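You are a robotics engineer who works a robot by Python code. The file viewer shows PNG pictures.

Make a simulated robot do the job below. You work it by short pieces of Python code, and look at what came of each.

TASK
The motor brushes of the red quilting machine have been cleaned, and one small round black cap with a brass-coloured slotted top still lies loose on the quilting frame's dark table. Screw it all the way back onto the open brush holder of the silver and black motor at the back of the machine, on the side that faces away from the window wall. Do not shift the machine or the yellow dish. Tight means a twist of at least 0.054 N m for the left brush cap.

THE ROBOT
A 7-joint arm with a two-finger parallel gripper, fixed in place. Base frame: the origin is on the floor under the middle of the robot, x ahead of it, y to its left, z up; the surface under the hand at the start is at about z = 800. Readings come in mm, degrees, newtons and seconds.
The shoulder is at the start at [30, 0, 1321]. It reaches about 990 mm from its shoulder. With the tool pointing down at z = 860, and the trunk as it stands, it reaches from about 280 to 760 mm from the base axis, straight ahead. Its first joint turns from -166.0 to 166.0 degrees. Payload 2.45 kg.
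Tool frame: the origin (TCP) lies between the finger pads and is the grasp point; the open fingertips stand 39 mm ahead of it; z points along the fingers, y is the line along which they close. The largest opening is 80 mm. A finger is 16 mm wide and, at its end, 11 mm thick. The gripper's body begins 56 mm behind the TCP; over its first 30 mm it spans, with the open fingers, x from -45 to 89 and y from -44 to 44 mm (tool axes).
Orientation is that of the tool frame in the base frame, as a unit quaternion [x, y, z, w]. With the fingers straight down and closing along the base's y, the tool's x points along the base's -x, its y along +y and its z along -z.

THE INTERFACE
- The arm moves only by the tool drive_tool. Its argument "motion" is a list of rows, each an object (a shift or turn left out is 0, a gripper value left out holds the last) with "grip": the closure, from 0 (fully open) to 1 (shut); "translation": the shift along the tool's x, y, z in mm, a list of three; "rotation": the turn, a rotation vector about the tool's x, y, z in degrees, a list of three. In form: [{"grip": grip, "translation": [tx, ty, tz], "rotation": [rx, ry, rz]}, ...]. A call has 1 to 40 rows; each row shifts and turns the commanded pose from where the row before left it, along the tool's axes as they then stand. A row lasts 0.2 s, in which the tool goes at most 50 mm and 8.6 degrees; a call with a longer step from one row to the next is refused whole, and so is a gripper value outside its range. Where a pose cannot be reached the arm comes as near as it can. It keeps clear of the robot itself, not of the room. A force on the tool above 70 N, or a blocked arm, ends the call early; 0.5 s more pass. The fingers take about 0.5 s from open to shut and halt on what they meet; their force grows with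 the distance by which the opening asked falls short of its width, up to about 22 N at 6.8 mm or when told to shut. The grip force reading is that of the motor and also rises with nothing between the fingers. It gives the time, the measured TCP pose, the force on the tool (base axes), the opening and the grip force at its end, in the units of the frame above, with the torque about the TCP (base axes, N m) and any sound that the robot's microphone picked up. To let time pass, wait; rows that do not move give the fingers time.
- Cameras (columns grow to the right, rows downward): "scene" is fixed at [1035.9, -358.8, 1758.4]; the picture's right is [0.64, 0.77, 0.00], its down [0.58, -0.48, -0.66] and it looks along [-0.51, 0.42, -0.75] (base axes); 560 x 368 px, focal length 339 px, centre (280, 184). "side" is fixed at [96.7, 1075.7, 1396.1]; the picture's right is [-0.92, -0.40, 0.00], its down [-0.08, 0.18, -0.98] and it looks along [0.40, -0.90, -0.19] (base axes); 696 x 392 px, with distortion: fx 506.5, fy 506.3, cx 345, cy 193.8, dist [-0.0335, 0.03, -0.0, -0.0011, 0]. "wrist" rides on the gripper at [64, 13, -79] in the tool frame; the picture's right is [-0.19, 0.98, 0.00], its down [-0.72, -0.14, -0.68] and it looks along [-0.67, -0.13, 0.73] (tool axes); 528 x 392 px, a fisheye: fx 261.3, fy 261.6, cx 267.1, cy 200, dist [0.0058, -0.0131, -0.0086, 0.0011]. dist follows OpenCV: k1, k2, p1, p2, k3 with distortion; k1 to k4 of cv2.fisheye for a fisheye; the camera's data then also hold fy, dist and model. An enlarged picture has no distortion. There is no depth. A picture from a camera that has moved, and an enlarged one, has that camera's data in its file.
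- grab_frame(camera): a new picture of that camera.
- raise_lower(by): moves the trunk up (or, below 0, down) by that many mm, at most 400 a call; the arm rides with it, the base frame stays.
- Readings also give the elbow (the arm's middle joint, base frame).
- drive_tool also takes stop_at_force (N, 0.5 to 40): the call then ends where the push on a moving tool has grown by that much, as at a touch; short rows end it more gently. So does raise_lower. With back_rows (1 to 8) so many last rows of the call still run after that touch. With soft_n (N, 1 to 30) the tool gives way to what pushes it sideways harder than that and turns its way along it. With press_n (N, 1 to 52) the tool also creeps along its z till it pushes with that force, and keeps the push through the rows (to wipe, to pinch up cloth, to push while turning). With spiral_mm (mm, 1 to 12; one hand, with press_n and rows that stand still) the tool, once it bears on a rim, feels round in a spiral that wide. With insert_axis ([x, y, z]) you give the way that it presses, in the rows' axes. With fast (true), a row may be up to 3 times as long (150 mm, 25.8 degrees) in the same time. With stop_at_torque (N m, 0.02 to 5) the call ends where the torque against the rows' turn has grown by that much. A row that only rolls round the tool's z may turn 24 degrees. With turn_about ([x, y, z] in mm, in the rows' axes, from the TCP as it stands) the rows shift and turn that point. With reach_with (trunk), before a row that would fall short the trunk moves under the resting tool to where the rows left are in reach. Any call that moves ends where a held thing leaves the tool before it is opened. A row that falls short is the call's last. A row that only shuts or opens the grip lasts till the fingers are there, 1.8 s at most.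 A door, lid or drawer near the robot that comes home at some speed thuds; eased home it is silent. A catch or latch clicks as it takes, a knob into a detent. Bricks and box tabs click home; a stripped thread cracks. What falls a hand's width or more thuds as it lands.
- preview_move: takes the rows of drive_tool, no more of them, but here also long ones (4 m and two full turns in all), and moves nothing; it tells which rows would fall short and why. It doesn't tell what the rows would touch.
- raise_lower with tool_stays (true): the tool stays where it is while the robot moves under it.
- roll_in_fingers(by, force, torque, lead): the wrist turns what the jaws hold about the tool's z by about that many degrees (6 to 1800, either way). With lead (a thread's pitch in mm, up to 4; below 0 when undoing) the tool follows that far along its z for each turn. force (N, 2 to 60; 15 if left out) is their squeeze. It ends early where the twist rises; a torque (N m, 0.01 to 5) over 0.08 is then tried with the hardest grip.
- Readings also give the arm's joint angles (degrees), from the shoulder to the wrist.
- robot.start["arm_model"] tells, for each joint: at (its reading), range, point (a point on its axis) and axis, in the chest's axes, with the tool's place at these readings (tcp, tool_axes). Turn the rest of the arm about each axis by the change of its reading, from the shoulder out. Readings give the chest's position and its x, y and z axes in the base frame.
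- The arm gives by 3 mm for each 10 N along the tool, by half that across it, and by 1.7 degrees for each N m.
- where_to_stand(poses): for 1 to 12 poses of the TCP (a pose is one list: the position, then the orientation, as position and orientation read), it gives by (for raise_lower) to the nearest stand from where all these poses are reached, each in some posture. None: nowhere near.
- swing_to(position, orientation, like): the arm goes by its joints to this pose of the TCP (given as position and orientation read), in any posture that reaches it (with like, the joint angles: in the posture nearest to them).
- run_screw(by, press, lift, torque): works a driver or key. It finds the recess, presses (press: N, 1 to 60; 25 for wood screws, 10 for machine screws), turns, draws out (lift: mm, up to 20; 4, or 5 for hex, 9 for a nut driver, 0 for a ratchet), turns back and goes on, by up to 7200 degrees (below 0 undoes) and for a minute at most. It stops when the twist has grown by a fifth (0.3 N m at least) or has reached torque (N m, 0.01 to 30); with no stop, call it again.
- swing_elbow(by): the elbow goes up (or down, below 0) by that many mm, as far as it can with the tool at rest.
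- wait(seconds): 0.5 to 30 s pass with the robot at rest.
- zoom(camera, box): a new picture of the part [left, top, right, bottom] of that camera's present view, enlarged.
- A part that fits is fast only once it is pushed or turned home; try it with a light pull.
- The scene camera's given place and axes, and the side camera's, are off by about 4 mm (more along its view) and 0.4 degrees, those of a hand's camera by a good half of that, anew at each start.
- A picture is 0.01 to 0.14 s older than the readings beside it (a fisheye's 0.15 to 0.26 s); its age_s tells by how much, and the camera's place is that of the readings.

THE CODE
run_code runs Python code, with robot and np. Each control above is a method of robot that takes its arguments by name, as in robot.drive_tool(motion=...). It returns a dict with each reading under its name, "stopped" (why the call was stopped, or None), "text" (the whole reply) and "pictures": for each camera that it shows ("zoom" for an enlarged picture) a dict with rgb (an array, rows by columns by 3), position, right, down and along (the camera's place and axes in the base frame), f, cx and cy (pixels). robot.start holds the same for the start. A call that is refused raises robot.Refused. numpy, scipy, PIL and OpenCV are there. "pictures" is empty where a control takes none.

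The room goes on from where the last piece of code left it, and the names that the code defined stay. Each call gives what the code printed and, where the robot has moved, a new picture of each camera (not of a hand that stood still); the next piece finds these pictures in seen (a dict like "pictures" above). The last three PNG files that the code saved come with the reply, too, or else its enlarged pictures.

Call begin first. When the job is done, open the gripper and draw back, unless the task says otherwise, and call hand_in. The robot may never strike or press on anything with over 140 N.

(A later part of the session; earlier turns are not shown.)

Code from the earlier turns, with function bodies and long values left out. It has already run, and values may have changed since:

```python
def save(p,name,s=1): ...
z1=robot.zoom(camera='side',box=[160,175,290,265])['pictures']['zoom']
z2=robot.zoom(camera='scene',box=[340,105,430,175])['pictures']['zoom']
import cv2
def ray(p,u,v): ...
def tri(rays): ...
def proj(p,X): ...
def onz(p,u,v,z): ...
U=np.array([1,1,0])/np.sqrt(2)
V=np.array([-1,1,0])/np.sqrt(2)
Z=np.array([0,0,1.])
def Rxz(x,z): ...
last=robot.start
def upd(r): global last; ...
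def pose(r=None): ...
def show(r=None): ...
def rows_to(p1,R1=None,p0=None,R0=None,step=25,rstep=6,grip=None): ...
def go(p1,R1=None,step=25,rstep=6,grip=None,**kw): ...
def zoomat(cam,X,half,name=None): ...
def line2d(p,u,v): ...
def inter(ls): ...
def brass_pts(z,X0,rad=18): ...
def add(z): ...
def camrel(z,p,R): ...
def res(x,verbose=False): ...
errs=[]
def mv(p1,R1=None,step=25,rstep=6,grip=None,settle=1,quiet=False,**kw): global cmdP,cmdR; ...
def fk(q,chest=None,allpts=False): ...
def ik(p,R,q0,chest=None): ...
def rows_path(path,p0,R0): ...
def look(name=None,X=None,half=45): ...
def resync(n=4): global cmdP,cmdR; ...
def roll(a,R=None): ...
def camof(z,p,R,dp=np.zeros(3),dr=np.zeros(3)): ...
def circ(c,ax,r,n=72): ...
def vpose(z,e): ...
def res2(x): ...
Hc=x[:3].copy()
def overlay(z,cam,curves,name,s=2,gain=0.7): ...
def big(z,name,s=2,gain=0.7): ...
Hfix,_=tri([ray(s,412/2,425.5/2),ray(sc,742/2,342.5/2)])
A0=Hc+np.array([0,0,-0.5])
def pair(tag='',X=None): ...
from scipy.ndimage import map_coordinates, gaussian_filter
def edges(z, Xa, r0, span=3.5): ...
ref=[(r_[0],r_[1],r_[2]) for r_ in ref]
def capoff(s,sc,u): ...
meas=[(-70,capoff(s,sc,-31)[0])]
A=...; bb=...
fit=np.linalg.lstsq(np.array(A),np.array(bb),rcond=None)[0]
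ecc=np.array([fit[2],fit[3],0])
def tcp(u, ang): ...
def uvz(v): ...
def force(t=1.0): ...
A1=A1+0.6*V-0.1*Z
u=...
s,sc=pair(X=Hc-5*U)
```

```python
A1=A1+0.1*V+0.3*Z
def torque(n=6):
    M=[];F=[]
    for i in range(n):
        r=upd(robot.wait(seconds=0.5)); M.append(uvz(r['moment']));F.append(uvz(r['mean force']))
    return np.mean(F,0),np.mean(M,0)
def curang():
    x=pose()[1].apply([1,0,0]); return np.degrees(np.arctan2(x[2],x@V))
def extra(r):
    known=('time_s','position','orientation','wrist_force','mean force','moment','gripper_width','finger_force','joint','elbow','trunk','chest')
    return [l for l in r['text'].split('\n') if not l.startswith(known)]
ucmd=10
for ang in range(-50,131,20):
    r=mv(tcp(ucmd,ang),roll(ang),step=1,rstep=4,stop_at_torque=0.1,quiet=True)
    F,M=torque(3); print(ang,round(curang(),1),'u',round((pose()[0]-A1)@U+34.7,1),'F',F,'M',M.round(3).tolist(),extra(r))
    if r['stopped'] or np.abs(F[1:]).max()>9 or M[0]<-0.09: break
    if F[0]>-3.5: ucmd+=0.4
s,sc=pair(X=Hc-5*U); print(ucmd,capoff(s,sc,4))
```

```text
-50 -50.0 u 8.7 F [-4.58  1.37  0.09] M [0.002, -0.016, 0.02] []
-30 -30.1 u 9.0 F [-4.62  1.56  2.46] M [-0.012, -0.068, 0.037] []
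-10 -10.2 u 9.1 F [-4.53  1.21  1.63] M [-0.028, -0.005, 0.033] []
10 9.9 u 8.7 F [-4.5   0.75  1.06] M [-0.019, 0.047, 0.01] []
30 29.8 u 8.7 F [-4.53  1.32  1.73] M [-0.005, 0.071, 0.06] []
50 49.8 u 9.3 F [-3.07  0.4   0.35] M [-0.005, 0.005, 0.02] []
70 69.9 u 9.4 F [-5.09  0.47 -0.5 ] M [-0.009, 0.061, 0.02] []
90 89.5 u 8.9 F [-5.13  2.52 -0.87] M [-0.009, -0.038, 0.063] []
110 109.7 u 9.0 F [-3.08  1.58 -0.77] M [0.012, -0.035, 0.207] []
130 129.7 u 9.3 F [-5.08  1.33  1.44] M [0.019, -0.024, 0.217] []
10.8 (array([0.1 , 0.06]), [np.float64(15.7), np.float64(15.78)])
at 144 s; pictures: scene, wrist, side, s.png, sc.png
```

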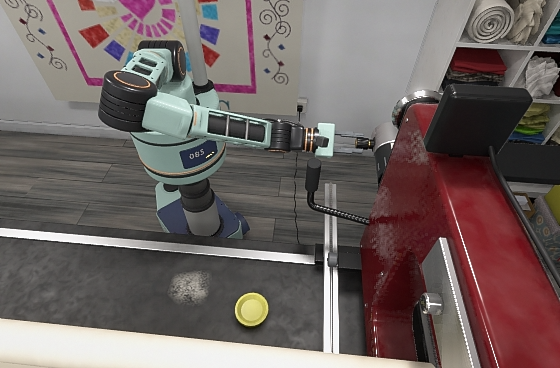

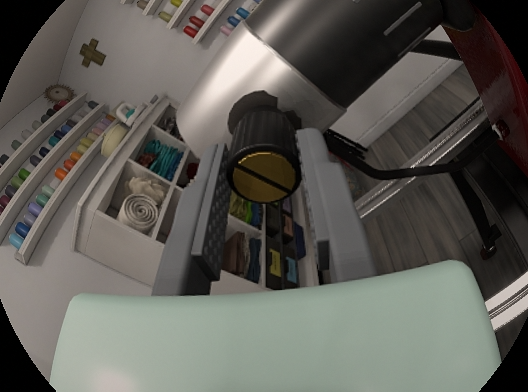

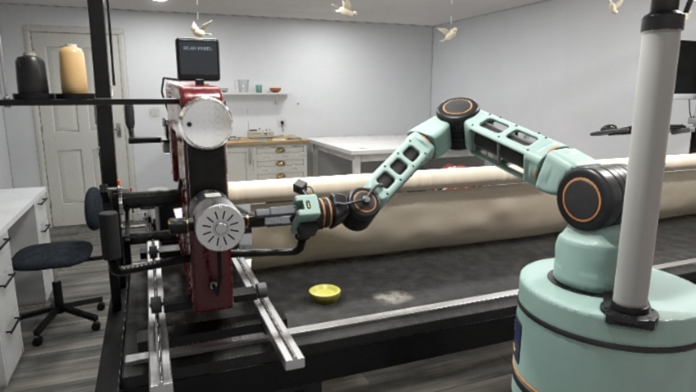

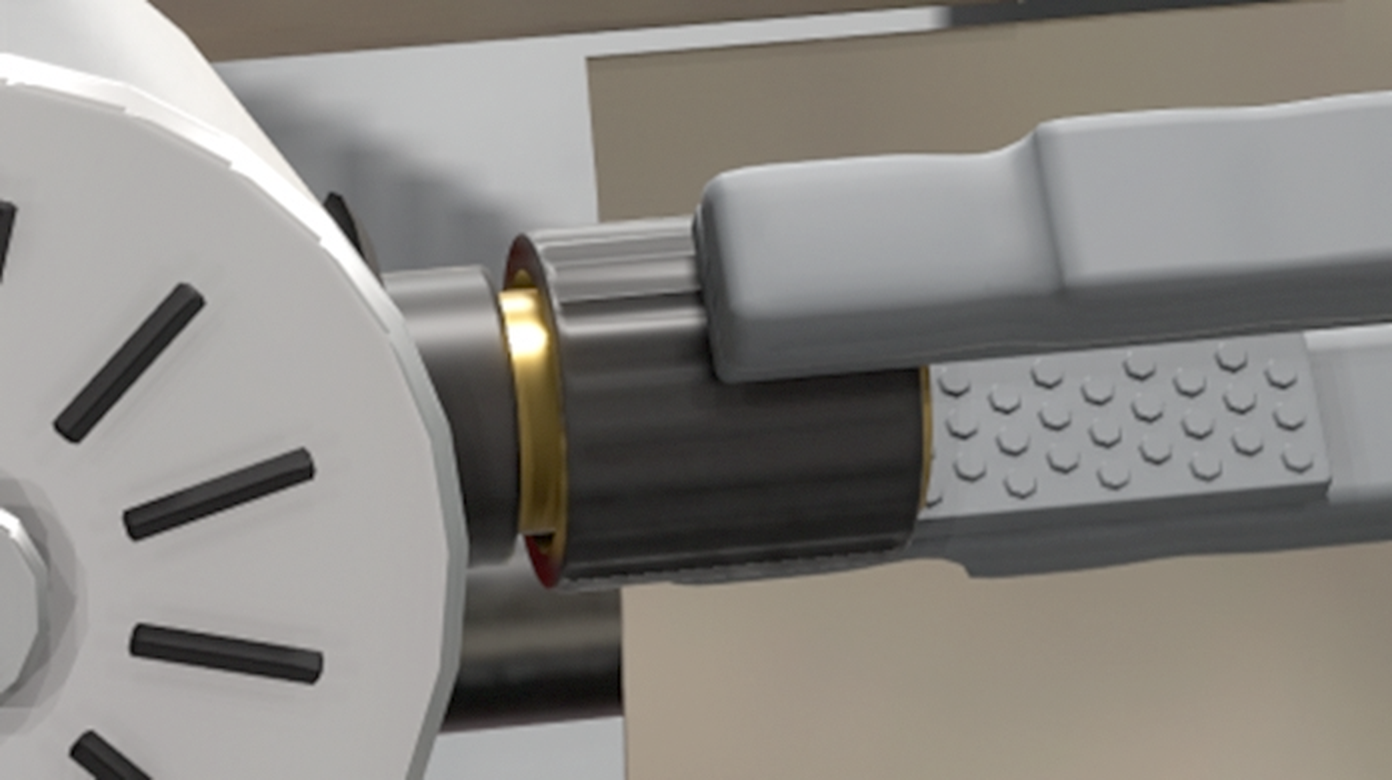

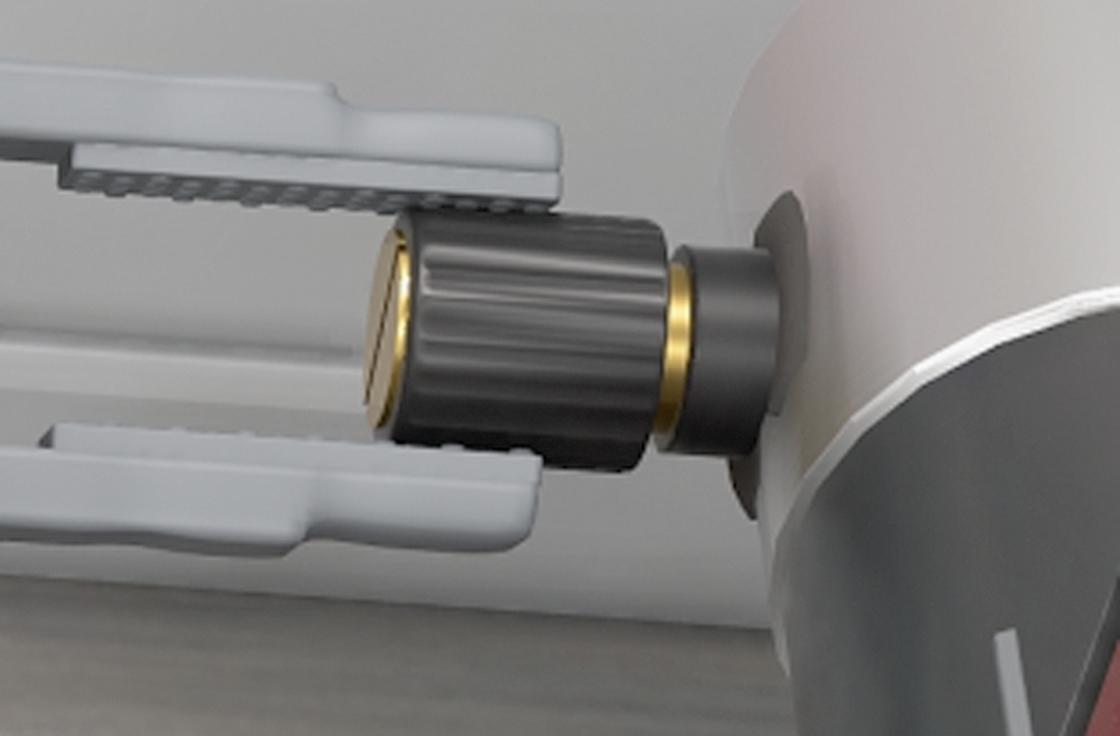

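```python
for u in (9.2,8.2):
    r=mv(tcp(u,130),roll(130),step=1,quiet=True); F,M=torque(3); print(u,'u',round((pose()[0]-A1)@U+34.7,1),'F',F,'M',M.round(3).tolist(),extra(r))
s,sc=pair(X=Hc-5*U)
```

```text
9.2 u 9.3 F [-0.59 -0.7   1.74] M [-0.007, -0.097, 0.217] []
8.2 u 9.3 F [-0.42 -0.55  1.74] M [0.014, -0.174, 0.173] []
at 148 s; pictures: scene, wrist, side, s.png, sc.png
```

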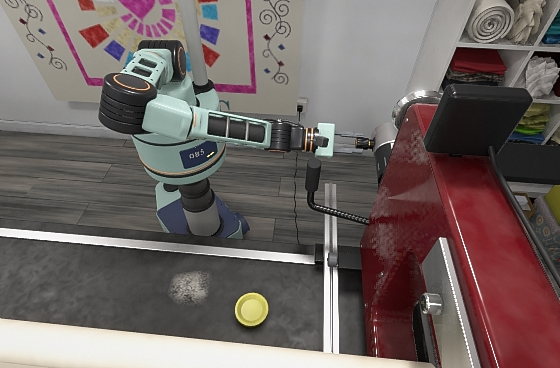

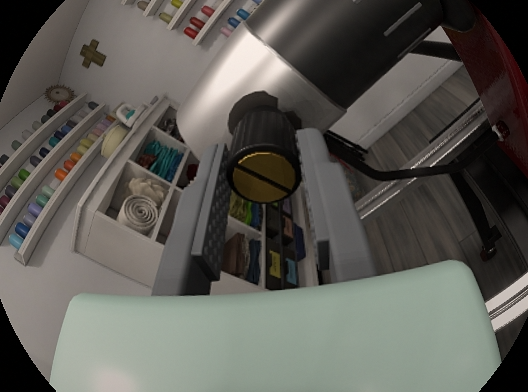

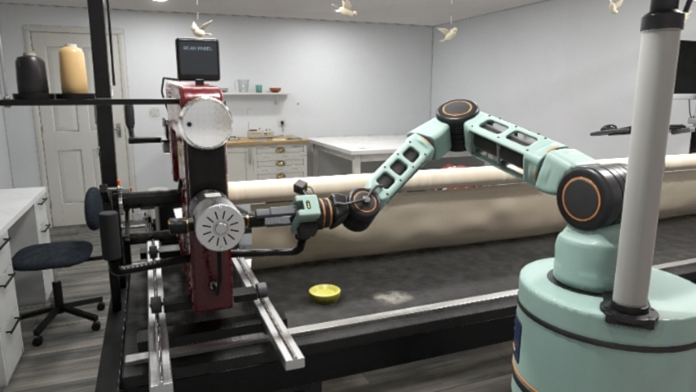

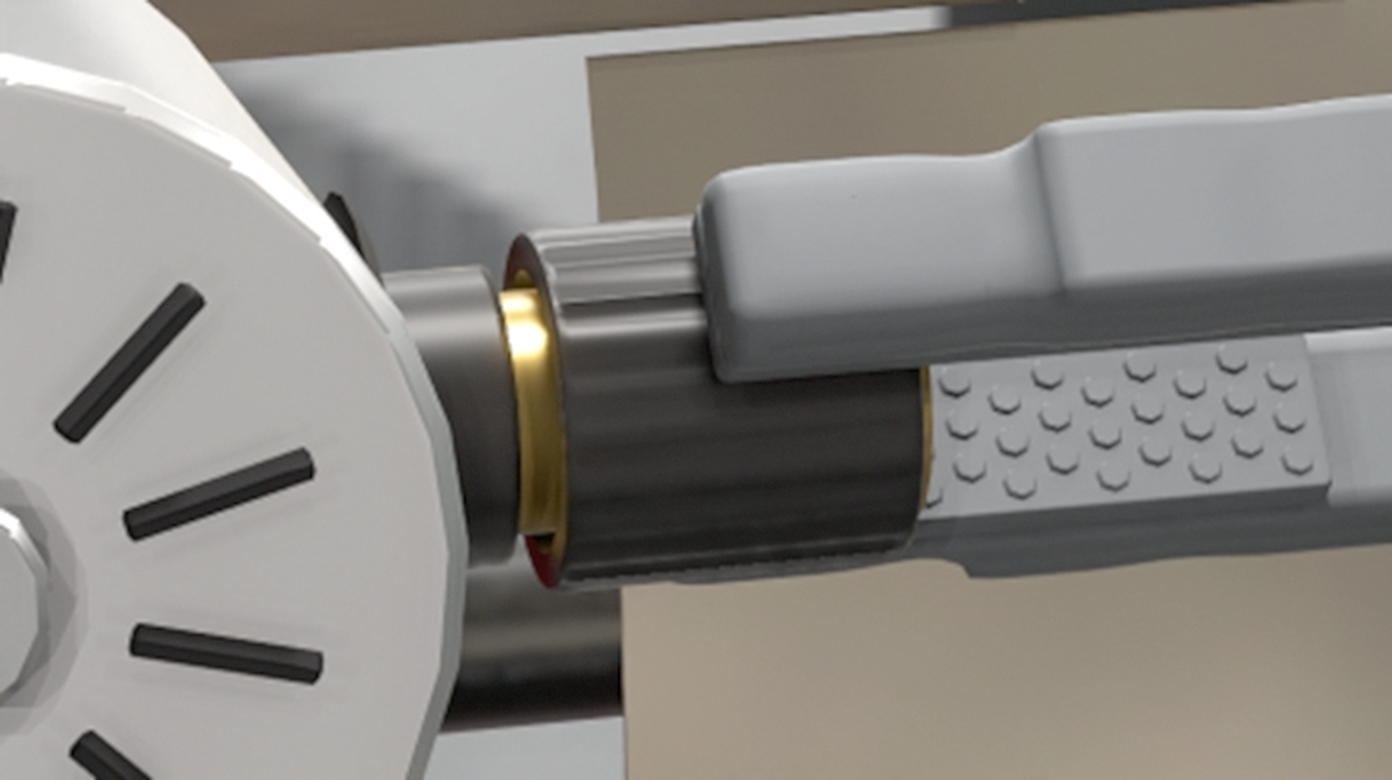

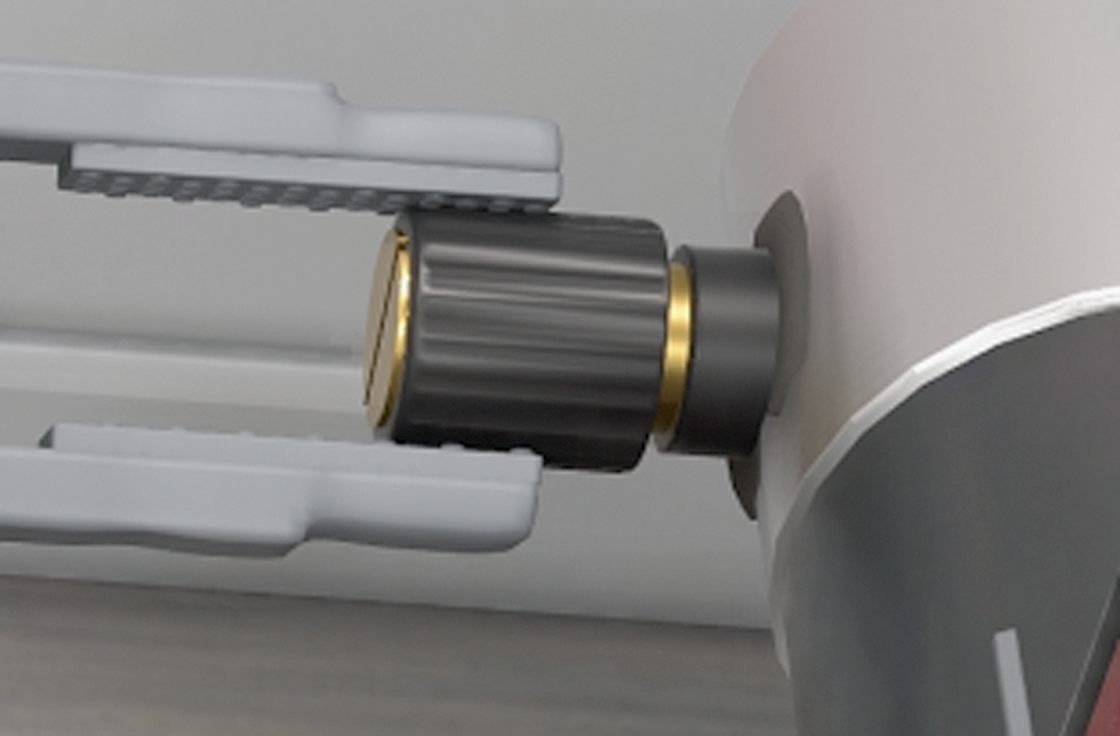

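```python
for u in (7.4,6.7,6.0):
    r=mv(tcp(u,130),roll(130),step=1,quiet=True); F,M=torque(2); print(u,'u',round((pose()[0]-A1)@U+34.7,1),'F',F,'M',M.round(3).tolist(),extra(r))
    if F[0]>2.2: break
s,sc=pair(X=Hc-5*U)
```

```text
7.4 u 9.3 F [ 2.01 -0.25  1.71] M [0.007, -0.212, 0.105] []
6.7 u 7.4 F [2.58 0.68 1.21] M [0.014, -0.205, 0.1] []
at 151 s; pictures: scene, wrist, side, s.png, sc.png
```

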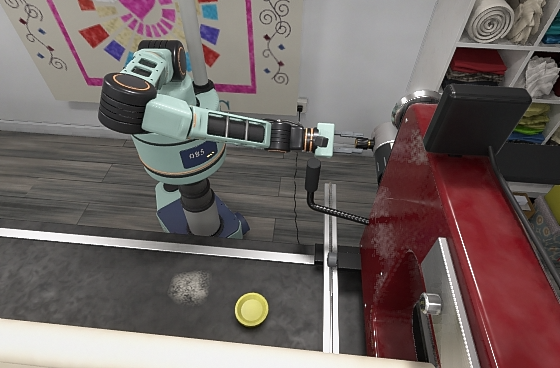

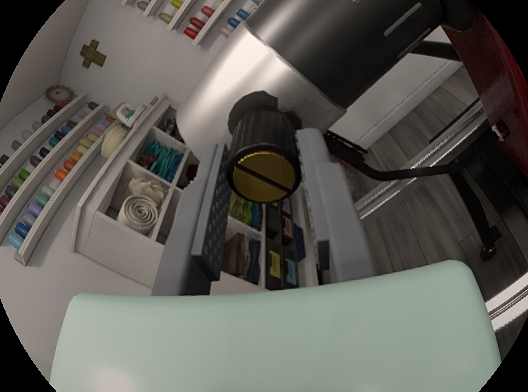

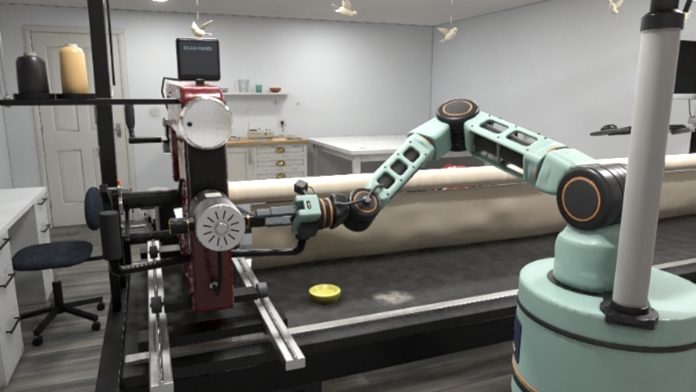

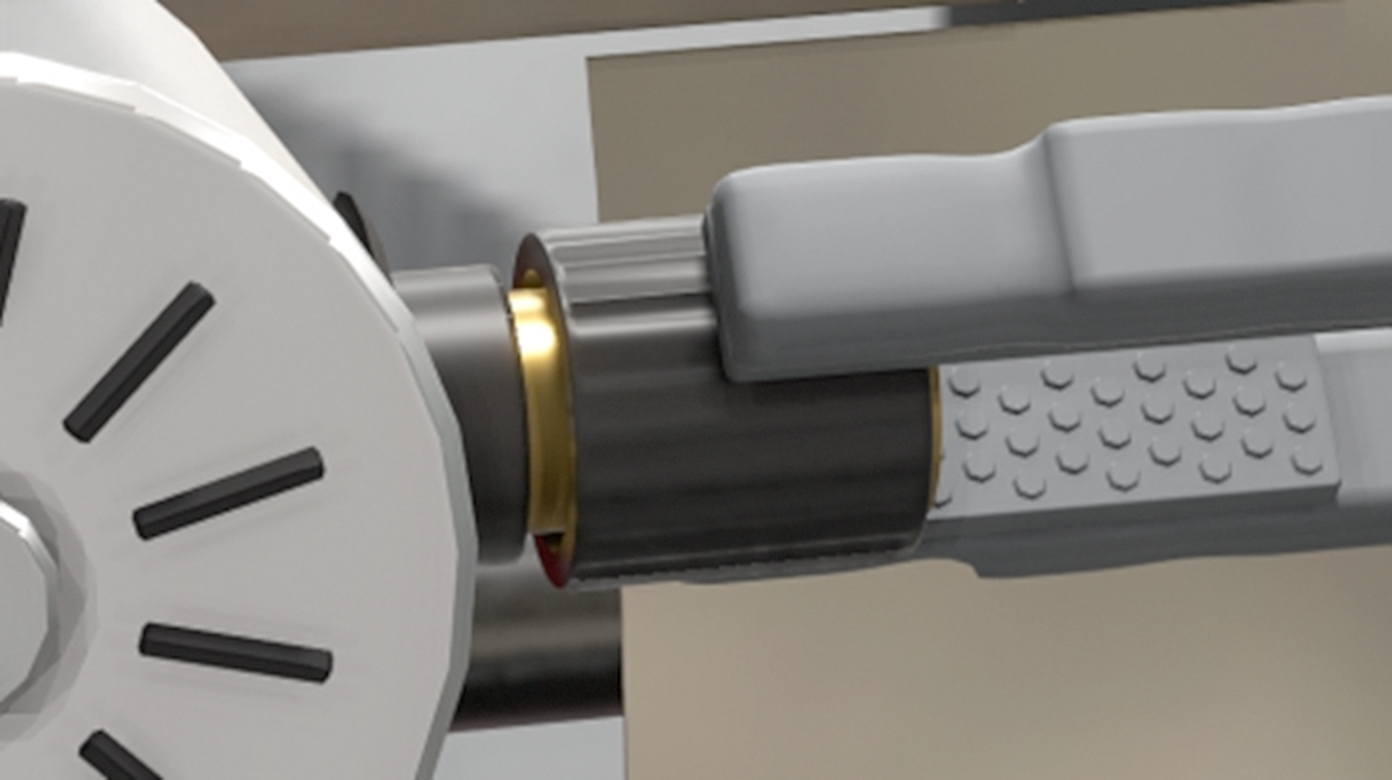

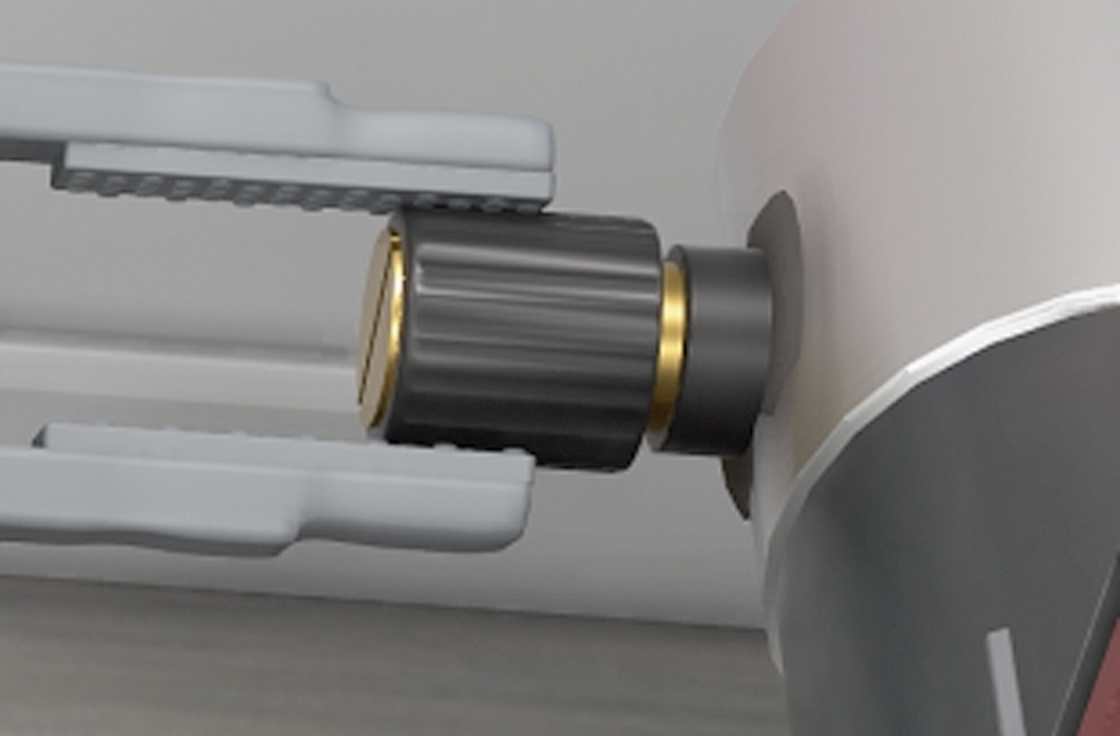

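```python
def shift2(a,b,box):
    x0,y0,x1,y1=box
    A=cv2.cvtColor(a,cv2.COLOR_RGB2GRAY).astype(np.float32);B=cv2.cvtColor(b,cv2.COLOR_RGB2GRAY).astype(np.float32)
    m=20; res=cv2.matchTemplate(B[y0-m:y1+m,x0-m:x1+m],A[y0:y1,x0:x1],cv2.TM_CCOEFF_NORMED)
    j,i=np.unravel_index(res.argmax(),res.shape)
    f=lambda l,c,r:(l-r)/(2*(l-2*c+r))
    return np.array([i-m+f(*res[j,i-1:i+2]),j-m+f(*res[j-1:j+2,i])]),res.max()
def mshift():
    a=robot.zoom(camera='side',box=[160,175,290,265])['pictures']['zoom']; b=robot.zoom(camera='scene',box=[340,105,430,175])['pictures']['zoom']
    d1,q1=shift2(z1['rgb'],a['rgb'],(240,140,420,320)); d2,q2=shift2(z2['rgb'],b['rgb'],(260,40,440,260))
    X=Hfix+60*U; J=[]
    for z in (z1,z2):
        J.append(np.stack([proj(z,X+e)[0]-proj(z,X)[0] for e in (U,V)],1))
    d=np.linalg.lstsq(np.vstack(J),np.r_[d1,d2],rcond=None)[0]
    print('machine shift u,v',d,'match',round(float(q1),3),round(float(q2),3)); return d
mshift()
for u in (8.2,9.2,10.0,10.6):
    r=mv(tcp(u,130),roll(130),step=1,quiet=True); F,M=torque(2); print(u,'u',round((pose()[0]-A1)@U+34.7,1),'F',F,'M',M.round(3).tolist(),extra(r))
    d=mshift()
    if d[0]>-0.1: break
```

```text
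machine shift u,v [-0.89 -0.01] match 0.993 0.966
8.2 u 7.4 F [-0.14  0.3   1.27] M [0.007, -0.184, 0.13] []
machine shift u,v [-0.89 -0.01] match 0.993 0.966
9.2 u 7.5 F [-2.96  1.84  0.57] M [-0.0, -0.163, 0.15] []
machine shift u,v [-0.84 -0.04] match 0.989 0.965
10.0 u 8.5 F [-3.95  1.67 -1.66] M [0.018, -0.159, 0.12] []
machine shift u,v [-0.02 -0.  ] match 0.999 0.914
at 156 s; pictures: scene, wrist, side, 305_zoom.png, 309_zoom.png, 310_zoom.png
```

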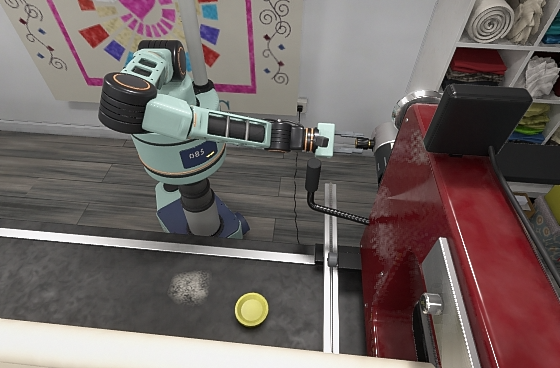

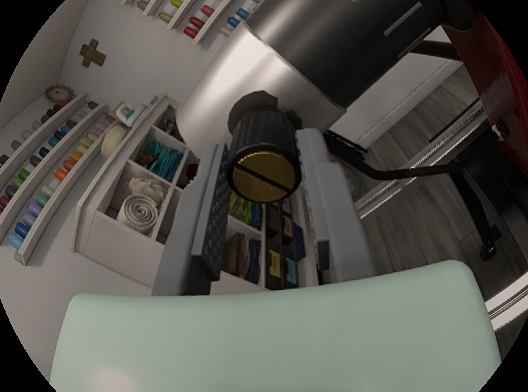

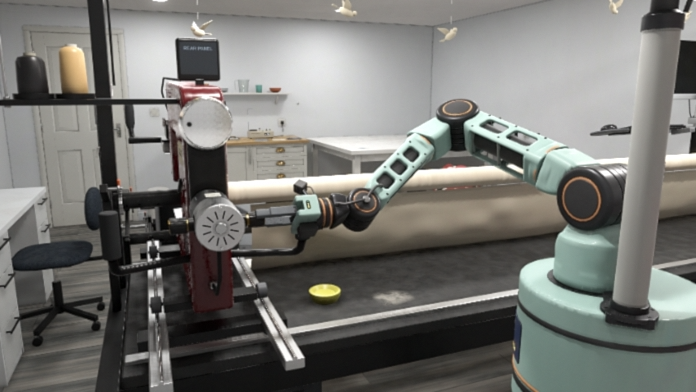

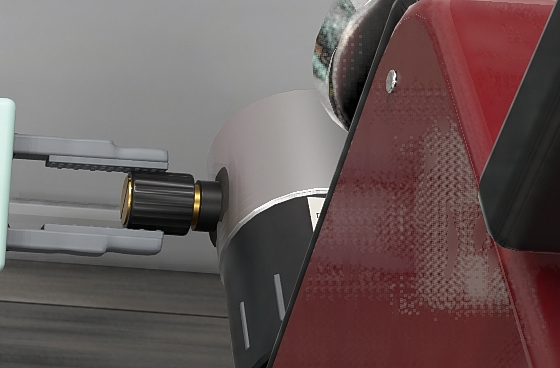

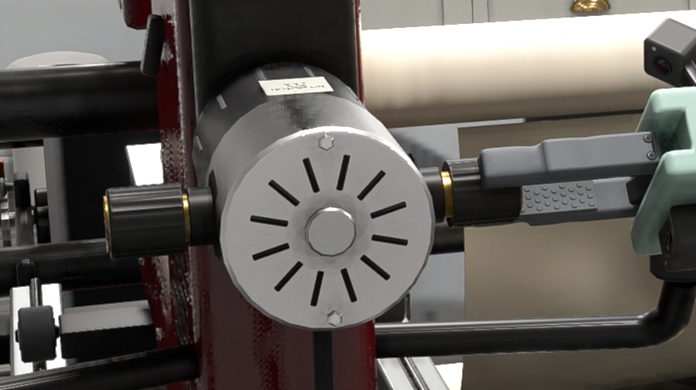

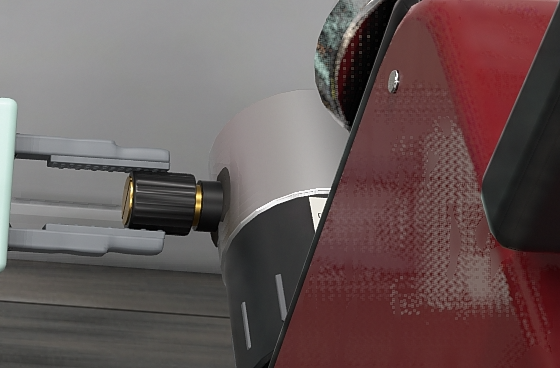

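```python
mv(tcp(9.4,130),roll(130),step=1,quiet=True)
r=upd(robot.drive_tool(motion=[{'grip':0.6},{'grip':0.55},{'grip':0.48},{}])); print(r['gripper_width'],extra(r))
ecc=np.zeros(3)
mv(tcp(9.2,-20),roll(-20),rstep=7); F,M=torque(2); print(F,M)
mshift(); s,sc=pair(X=Hc-5*U)
p,R=pose(); w=zoomat('wrist',p+R.apply([0,0,15]),80,'w.png')
```

```text
41.5 []
err [ 1.04  0.71 -1.26 -0.41 -0.11  0.01] F [-0.9, 0.6, 0.6] q [9.0, 44.2, 24.3, 115.9, 140.4, 62.0, -109.6]
[ 0.21 -0.17  0.15] [-0.01  0.02  0.01]
machine shift u,v [0.   0.02] match 0.983 0.982
at 164 s; pictures: scene, wrist, side, s.png, sc.png, w.png
```

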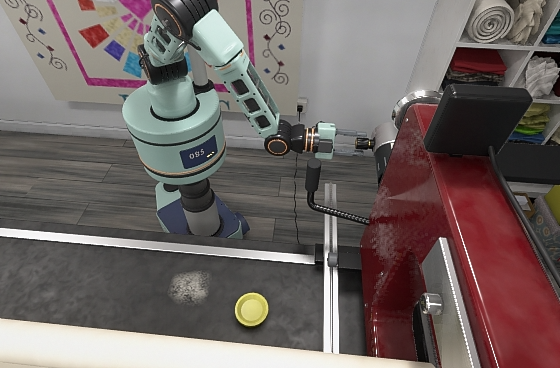

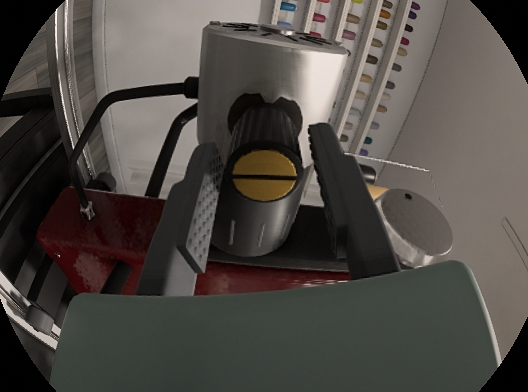

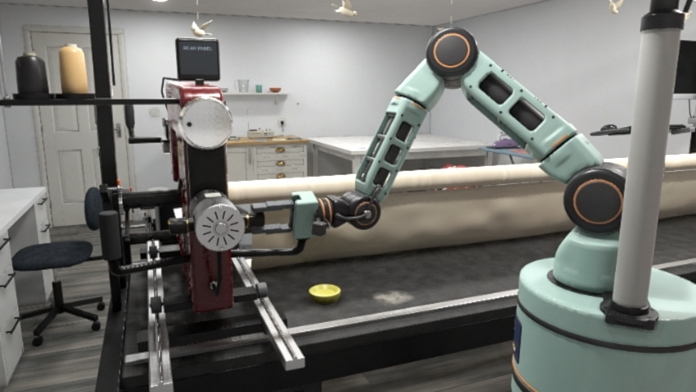

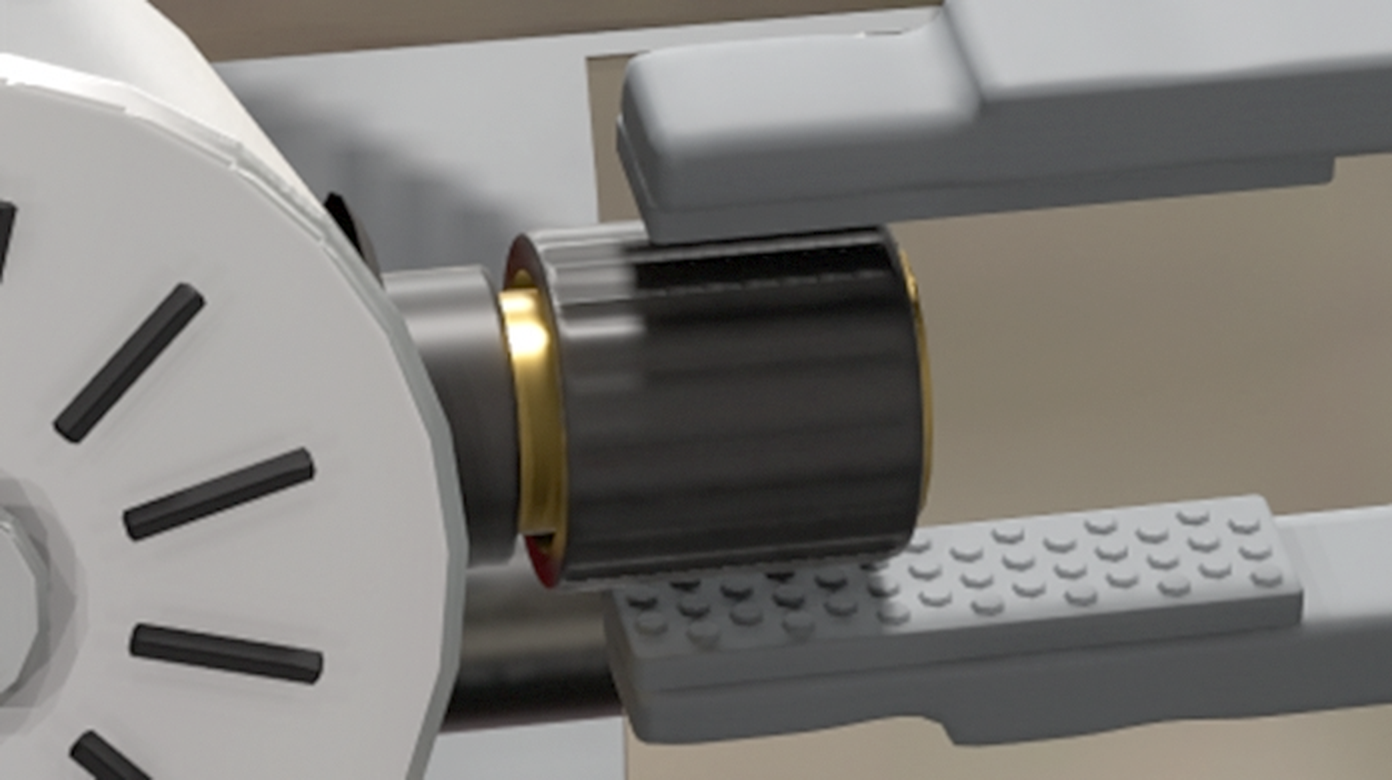

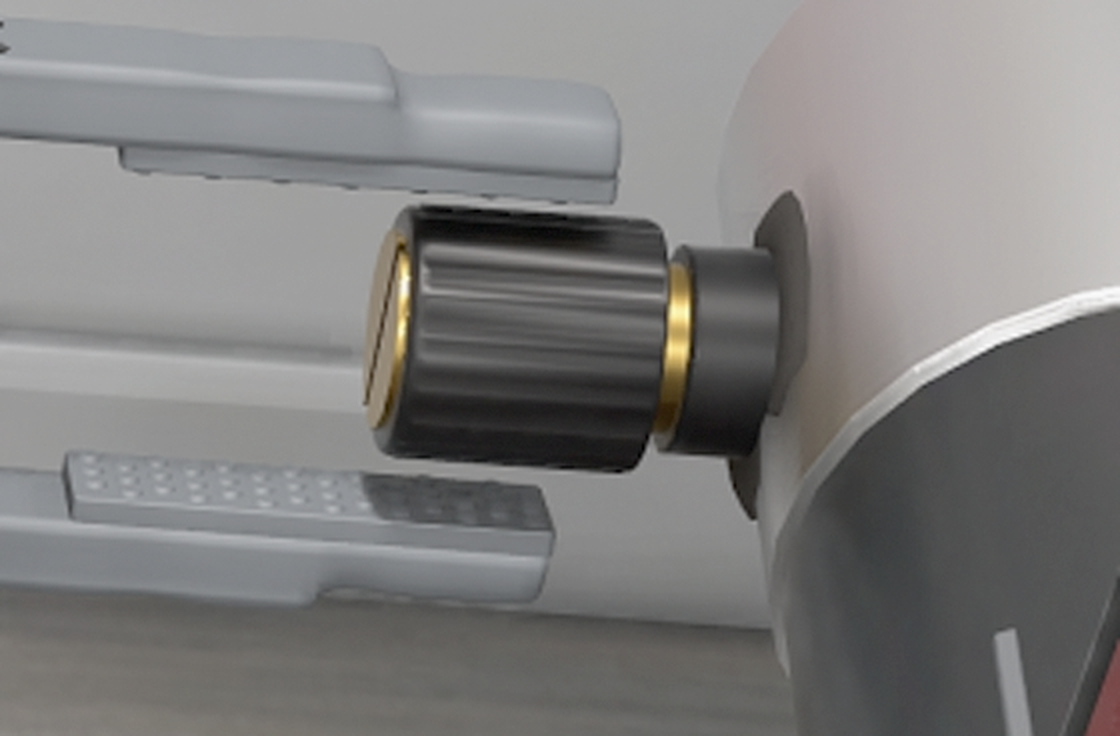

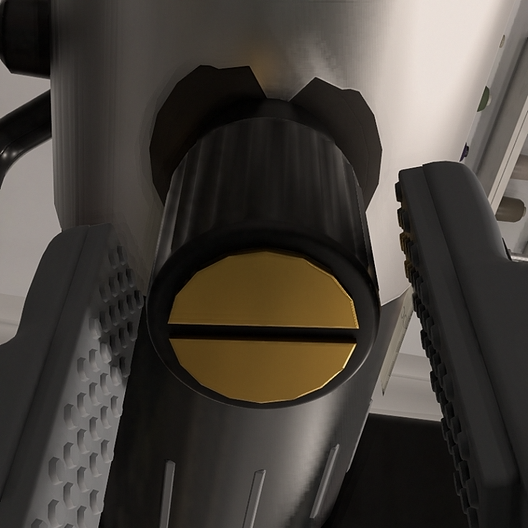

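```python
r=upd(robot.drive_tool(motion=[{'grip':0.54},{'grip':0.58},{'grip':0.62},{'grip':0.66},{'grip':0.72},{'grip':1.0},{}])); print(r['gripper_width'],extra(r))
F,M=torque(2); print(F,M)
ucmd=10.0
mv(tcp(ucmd,-20),roll(-20),step=1,quiet=True); F,M=torque(2); print(F,M); mshift()
for ang in range(-5,101,15):
    r=mv(tcp(ucmd,ang),roll(ang),step=1,rstep=1.0,stop_at_torque=0.08,quiet=True)
    F,M=torque(3); print(ang,round(curang(),1),'u',round((pose()[0]-A1)@U+34.7,1),'F',F,'M',M.round(3).tolist(),extra(r))
    if r['stopped'] or np.abs(F[1:]).max()>9 or M[0]<-0.08: break
    if F[0]>-2: ucmd+=0.3
mshift(); s,sc=pair(X=Hc-5*U)
p,R=pose(); w=zoomat('wrist',p+R.apply([0,0,15]),80,'w.png')
```

```text
30.8 []
[2.12 0.9  2.44] [-0.01 -0.03 -0.01]
[0.04 1.03 2.63] [ 0.   -0.04  0.01]
machine shift u,v [-0.    0.02] match 0.983 0.98
-5 -5.5 u 10.9 F [-1.06  0.45  0.14] M [0.005, -0.019, 0.047] []
10 9.5 u 11.0 F [-1.32  1.06  0.11] M [0.005, -0.085, 0.0] []
25 24.8 u 11.0 F [-3.11  0.95  0.1 ] M [-0.009, 0.033, 0.0] []
40 39.6 u 10.9 F [-1.36  1.52 -0.07] M [0.002, 0.144, 0.097] []
55 54.6 u 11.1 F [-1.6  1.4 -0.4] M [0.0, 0.174, 0.08] []
70 70.0 u 10.8 F [-1.94  0.77 -0.6 ] M [0.009, 0.151, 0.193] []
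85 84.9 u 10.9 F [-1.59  2.56  0.17] M [0.012, 0.092, 0.23] []
100 99.7 u 10.9 F [ 0.29  3.   -0.37] M [-0.007, 0.068, 0.167] []
machine shift u,v [-0.    0.01] match 0.999 0.964
at 208 s; pictures: scene, wrist, side, s.png, sc.png, w.png
```

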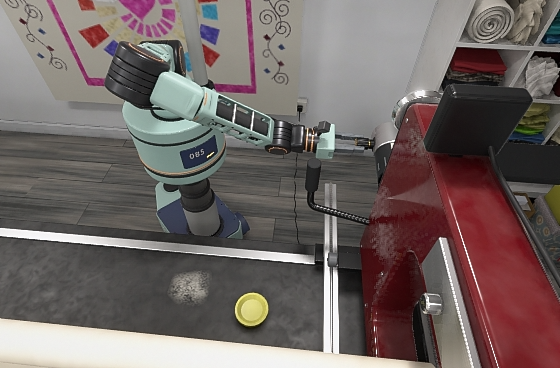

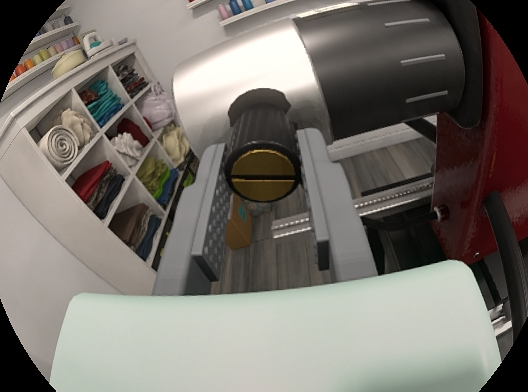

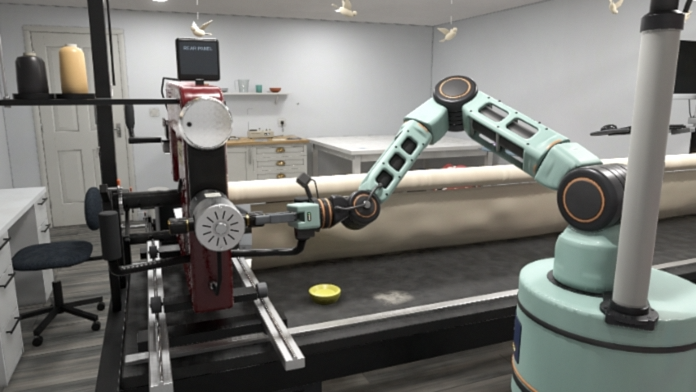

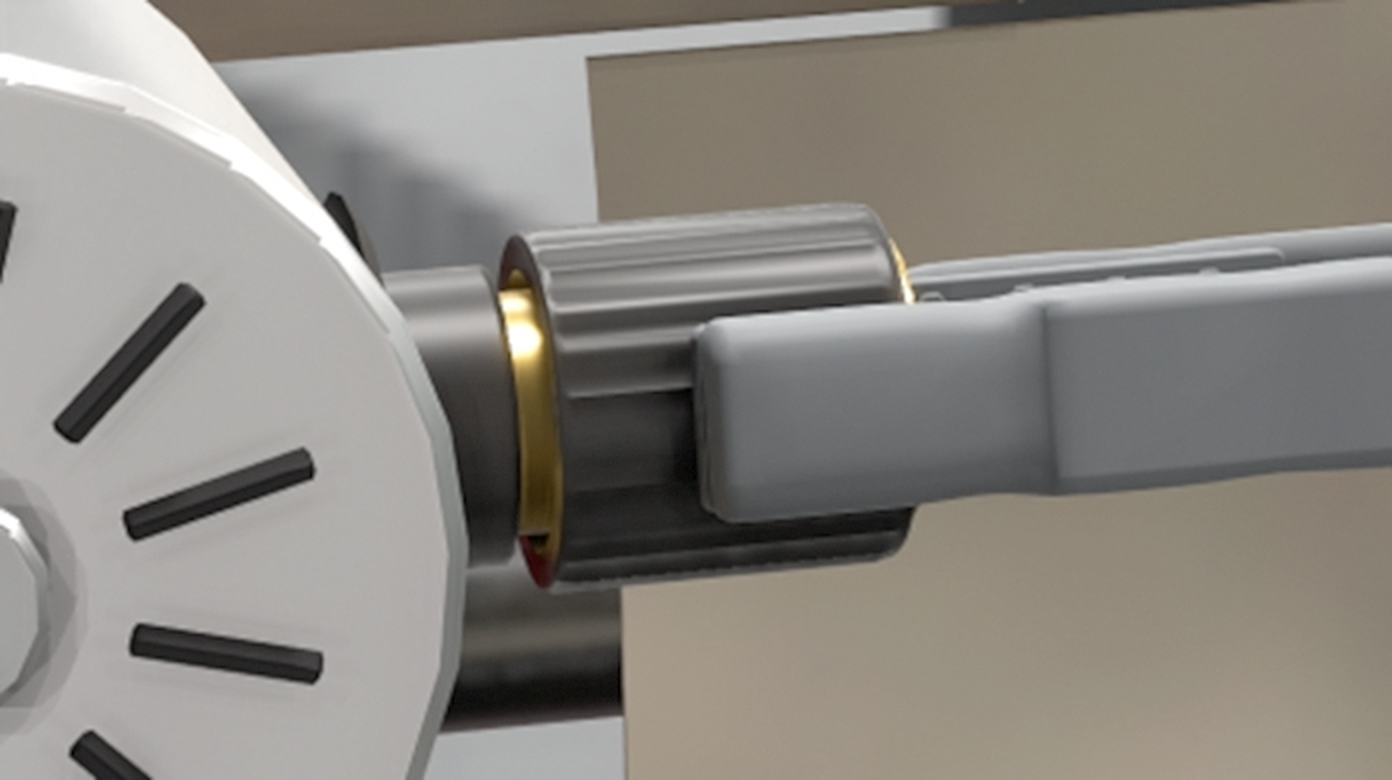

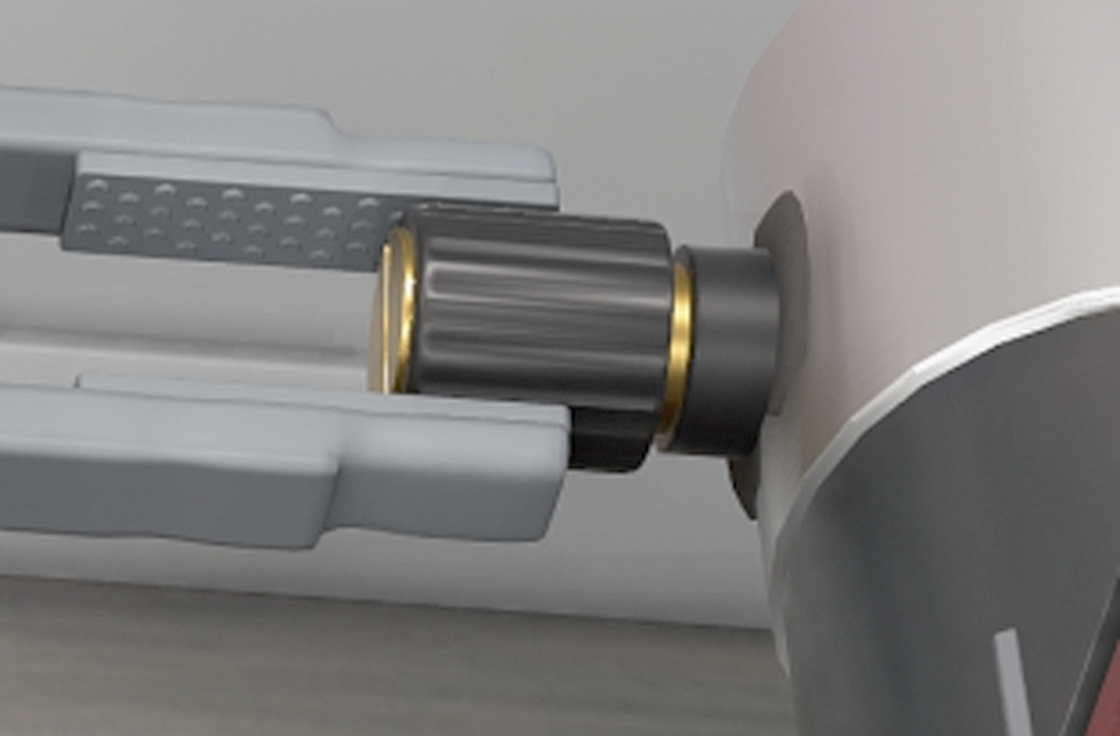

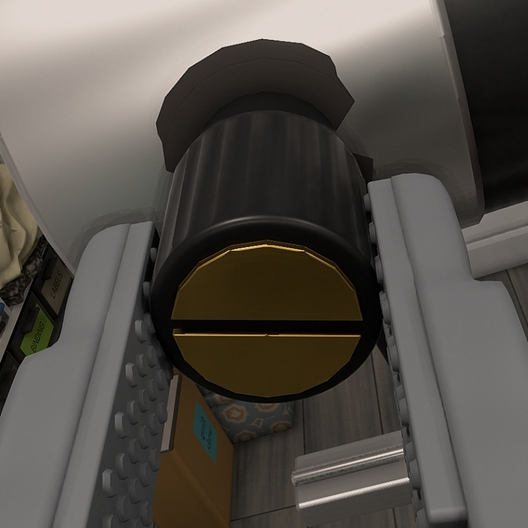

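```python
def stroke(a0,a1,da=15,lim=0.08):
    global ucmd
    r=upd(robot.drive_tool(motion=[{'grip':0.6},{'grip':0.55},{'grip':0.48},{}]))
    ucmd=9.6
    mv(tcp(ucmd,a0),roll(a0),rstep=7,quiet=True); upd(robot.wait(seconds=0.5))
    r=upd(robot.drive_tool(motion=[{'grip':0.54},{'grip':0.58},{'grip':0.62},{'grip':0.66},{'grip':0.72},{'grip':1.0},{}])); print(r['gripper_width'],extra(r))
    ucmd+=1.2
    mv(tcp(ucmd,a0),roll(a0),step=1,quiet=True); F,M=torque(2); print(F,M)
    for ang in range(a0+da,a1+1,da):
        r=mv(tcp(ucmd,ang),roll(ang),step=1,rstep=1.0,stop_at_torque=lim,quiet=True)
        F,M=torque(3); print(ang,round(curang(),1),'u',round((pose()[0]-A1)@U+34.7,1),'F',F,'M',M.round(3).tolist(),extra(r))
        if r['stopped'] or np.abs(F[1:]).max()>9 or M[0]<-lim: break
        if F[0]>-2: ucmd+=0.3
A1=A1+0.15*V+0.1*Z
stroke(-40,80)
mshift(); s,sc=pair(X=Hc-5*U)
p,R=pose(); w=zoomat('wrist',p+R.apply([0,0,15]),80,'w.png')
```

```text
30.7 []
[-2.78  0.49  2.71] [ 0.01 -0.01  0.01]
-25 -25.1 u 9.2 F [-3.09 -0.   -0.02] M [0.002, 0.007, 0.013] []
-10 -10.1 u 9.2 F [-3.14  0.95 -0.03] M [-0.002, -0.082, 0.027] []
5 4.8 u 9.4 F [-3.26  0.82 -0.12] M [-0.009, -0.061, 0.007] []
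20 19.6 u 9.5 F [-3.    1.28 -0.  ] M [-0.035, 0.092, 0.013] []
35 35.1 u 9.5 F [-3.13  1.09 -0.03] M [-0.012, -0.059, 0.017] []
50 50.0 u 9.0 F [-2.87  1.13 -0.02] M [0.002, 0.196, 0.193] []
65 64.9 u 9.2 F [-3.41  1.07 -0.1 ] M [-0.002, 0.177, 0.15] []
80 79.9 u 9.2 F [-3.71  1.73 -0.14] M [-0.014, 0.127, 0.237] []
machine shift u,v [-0.    0.01] match 0.999 0.962
at 258 s; pictures: scene, wrist, side, s.png, sc.png, w.png
```

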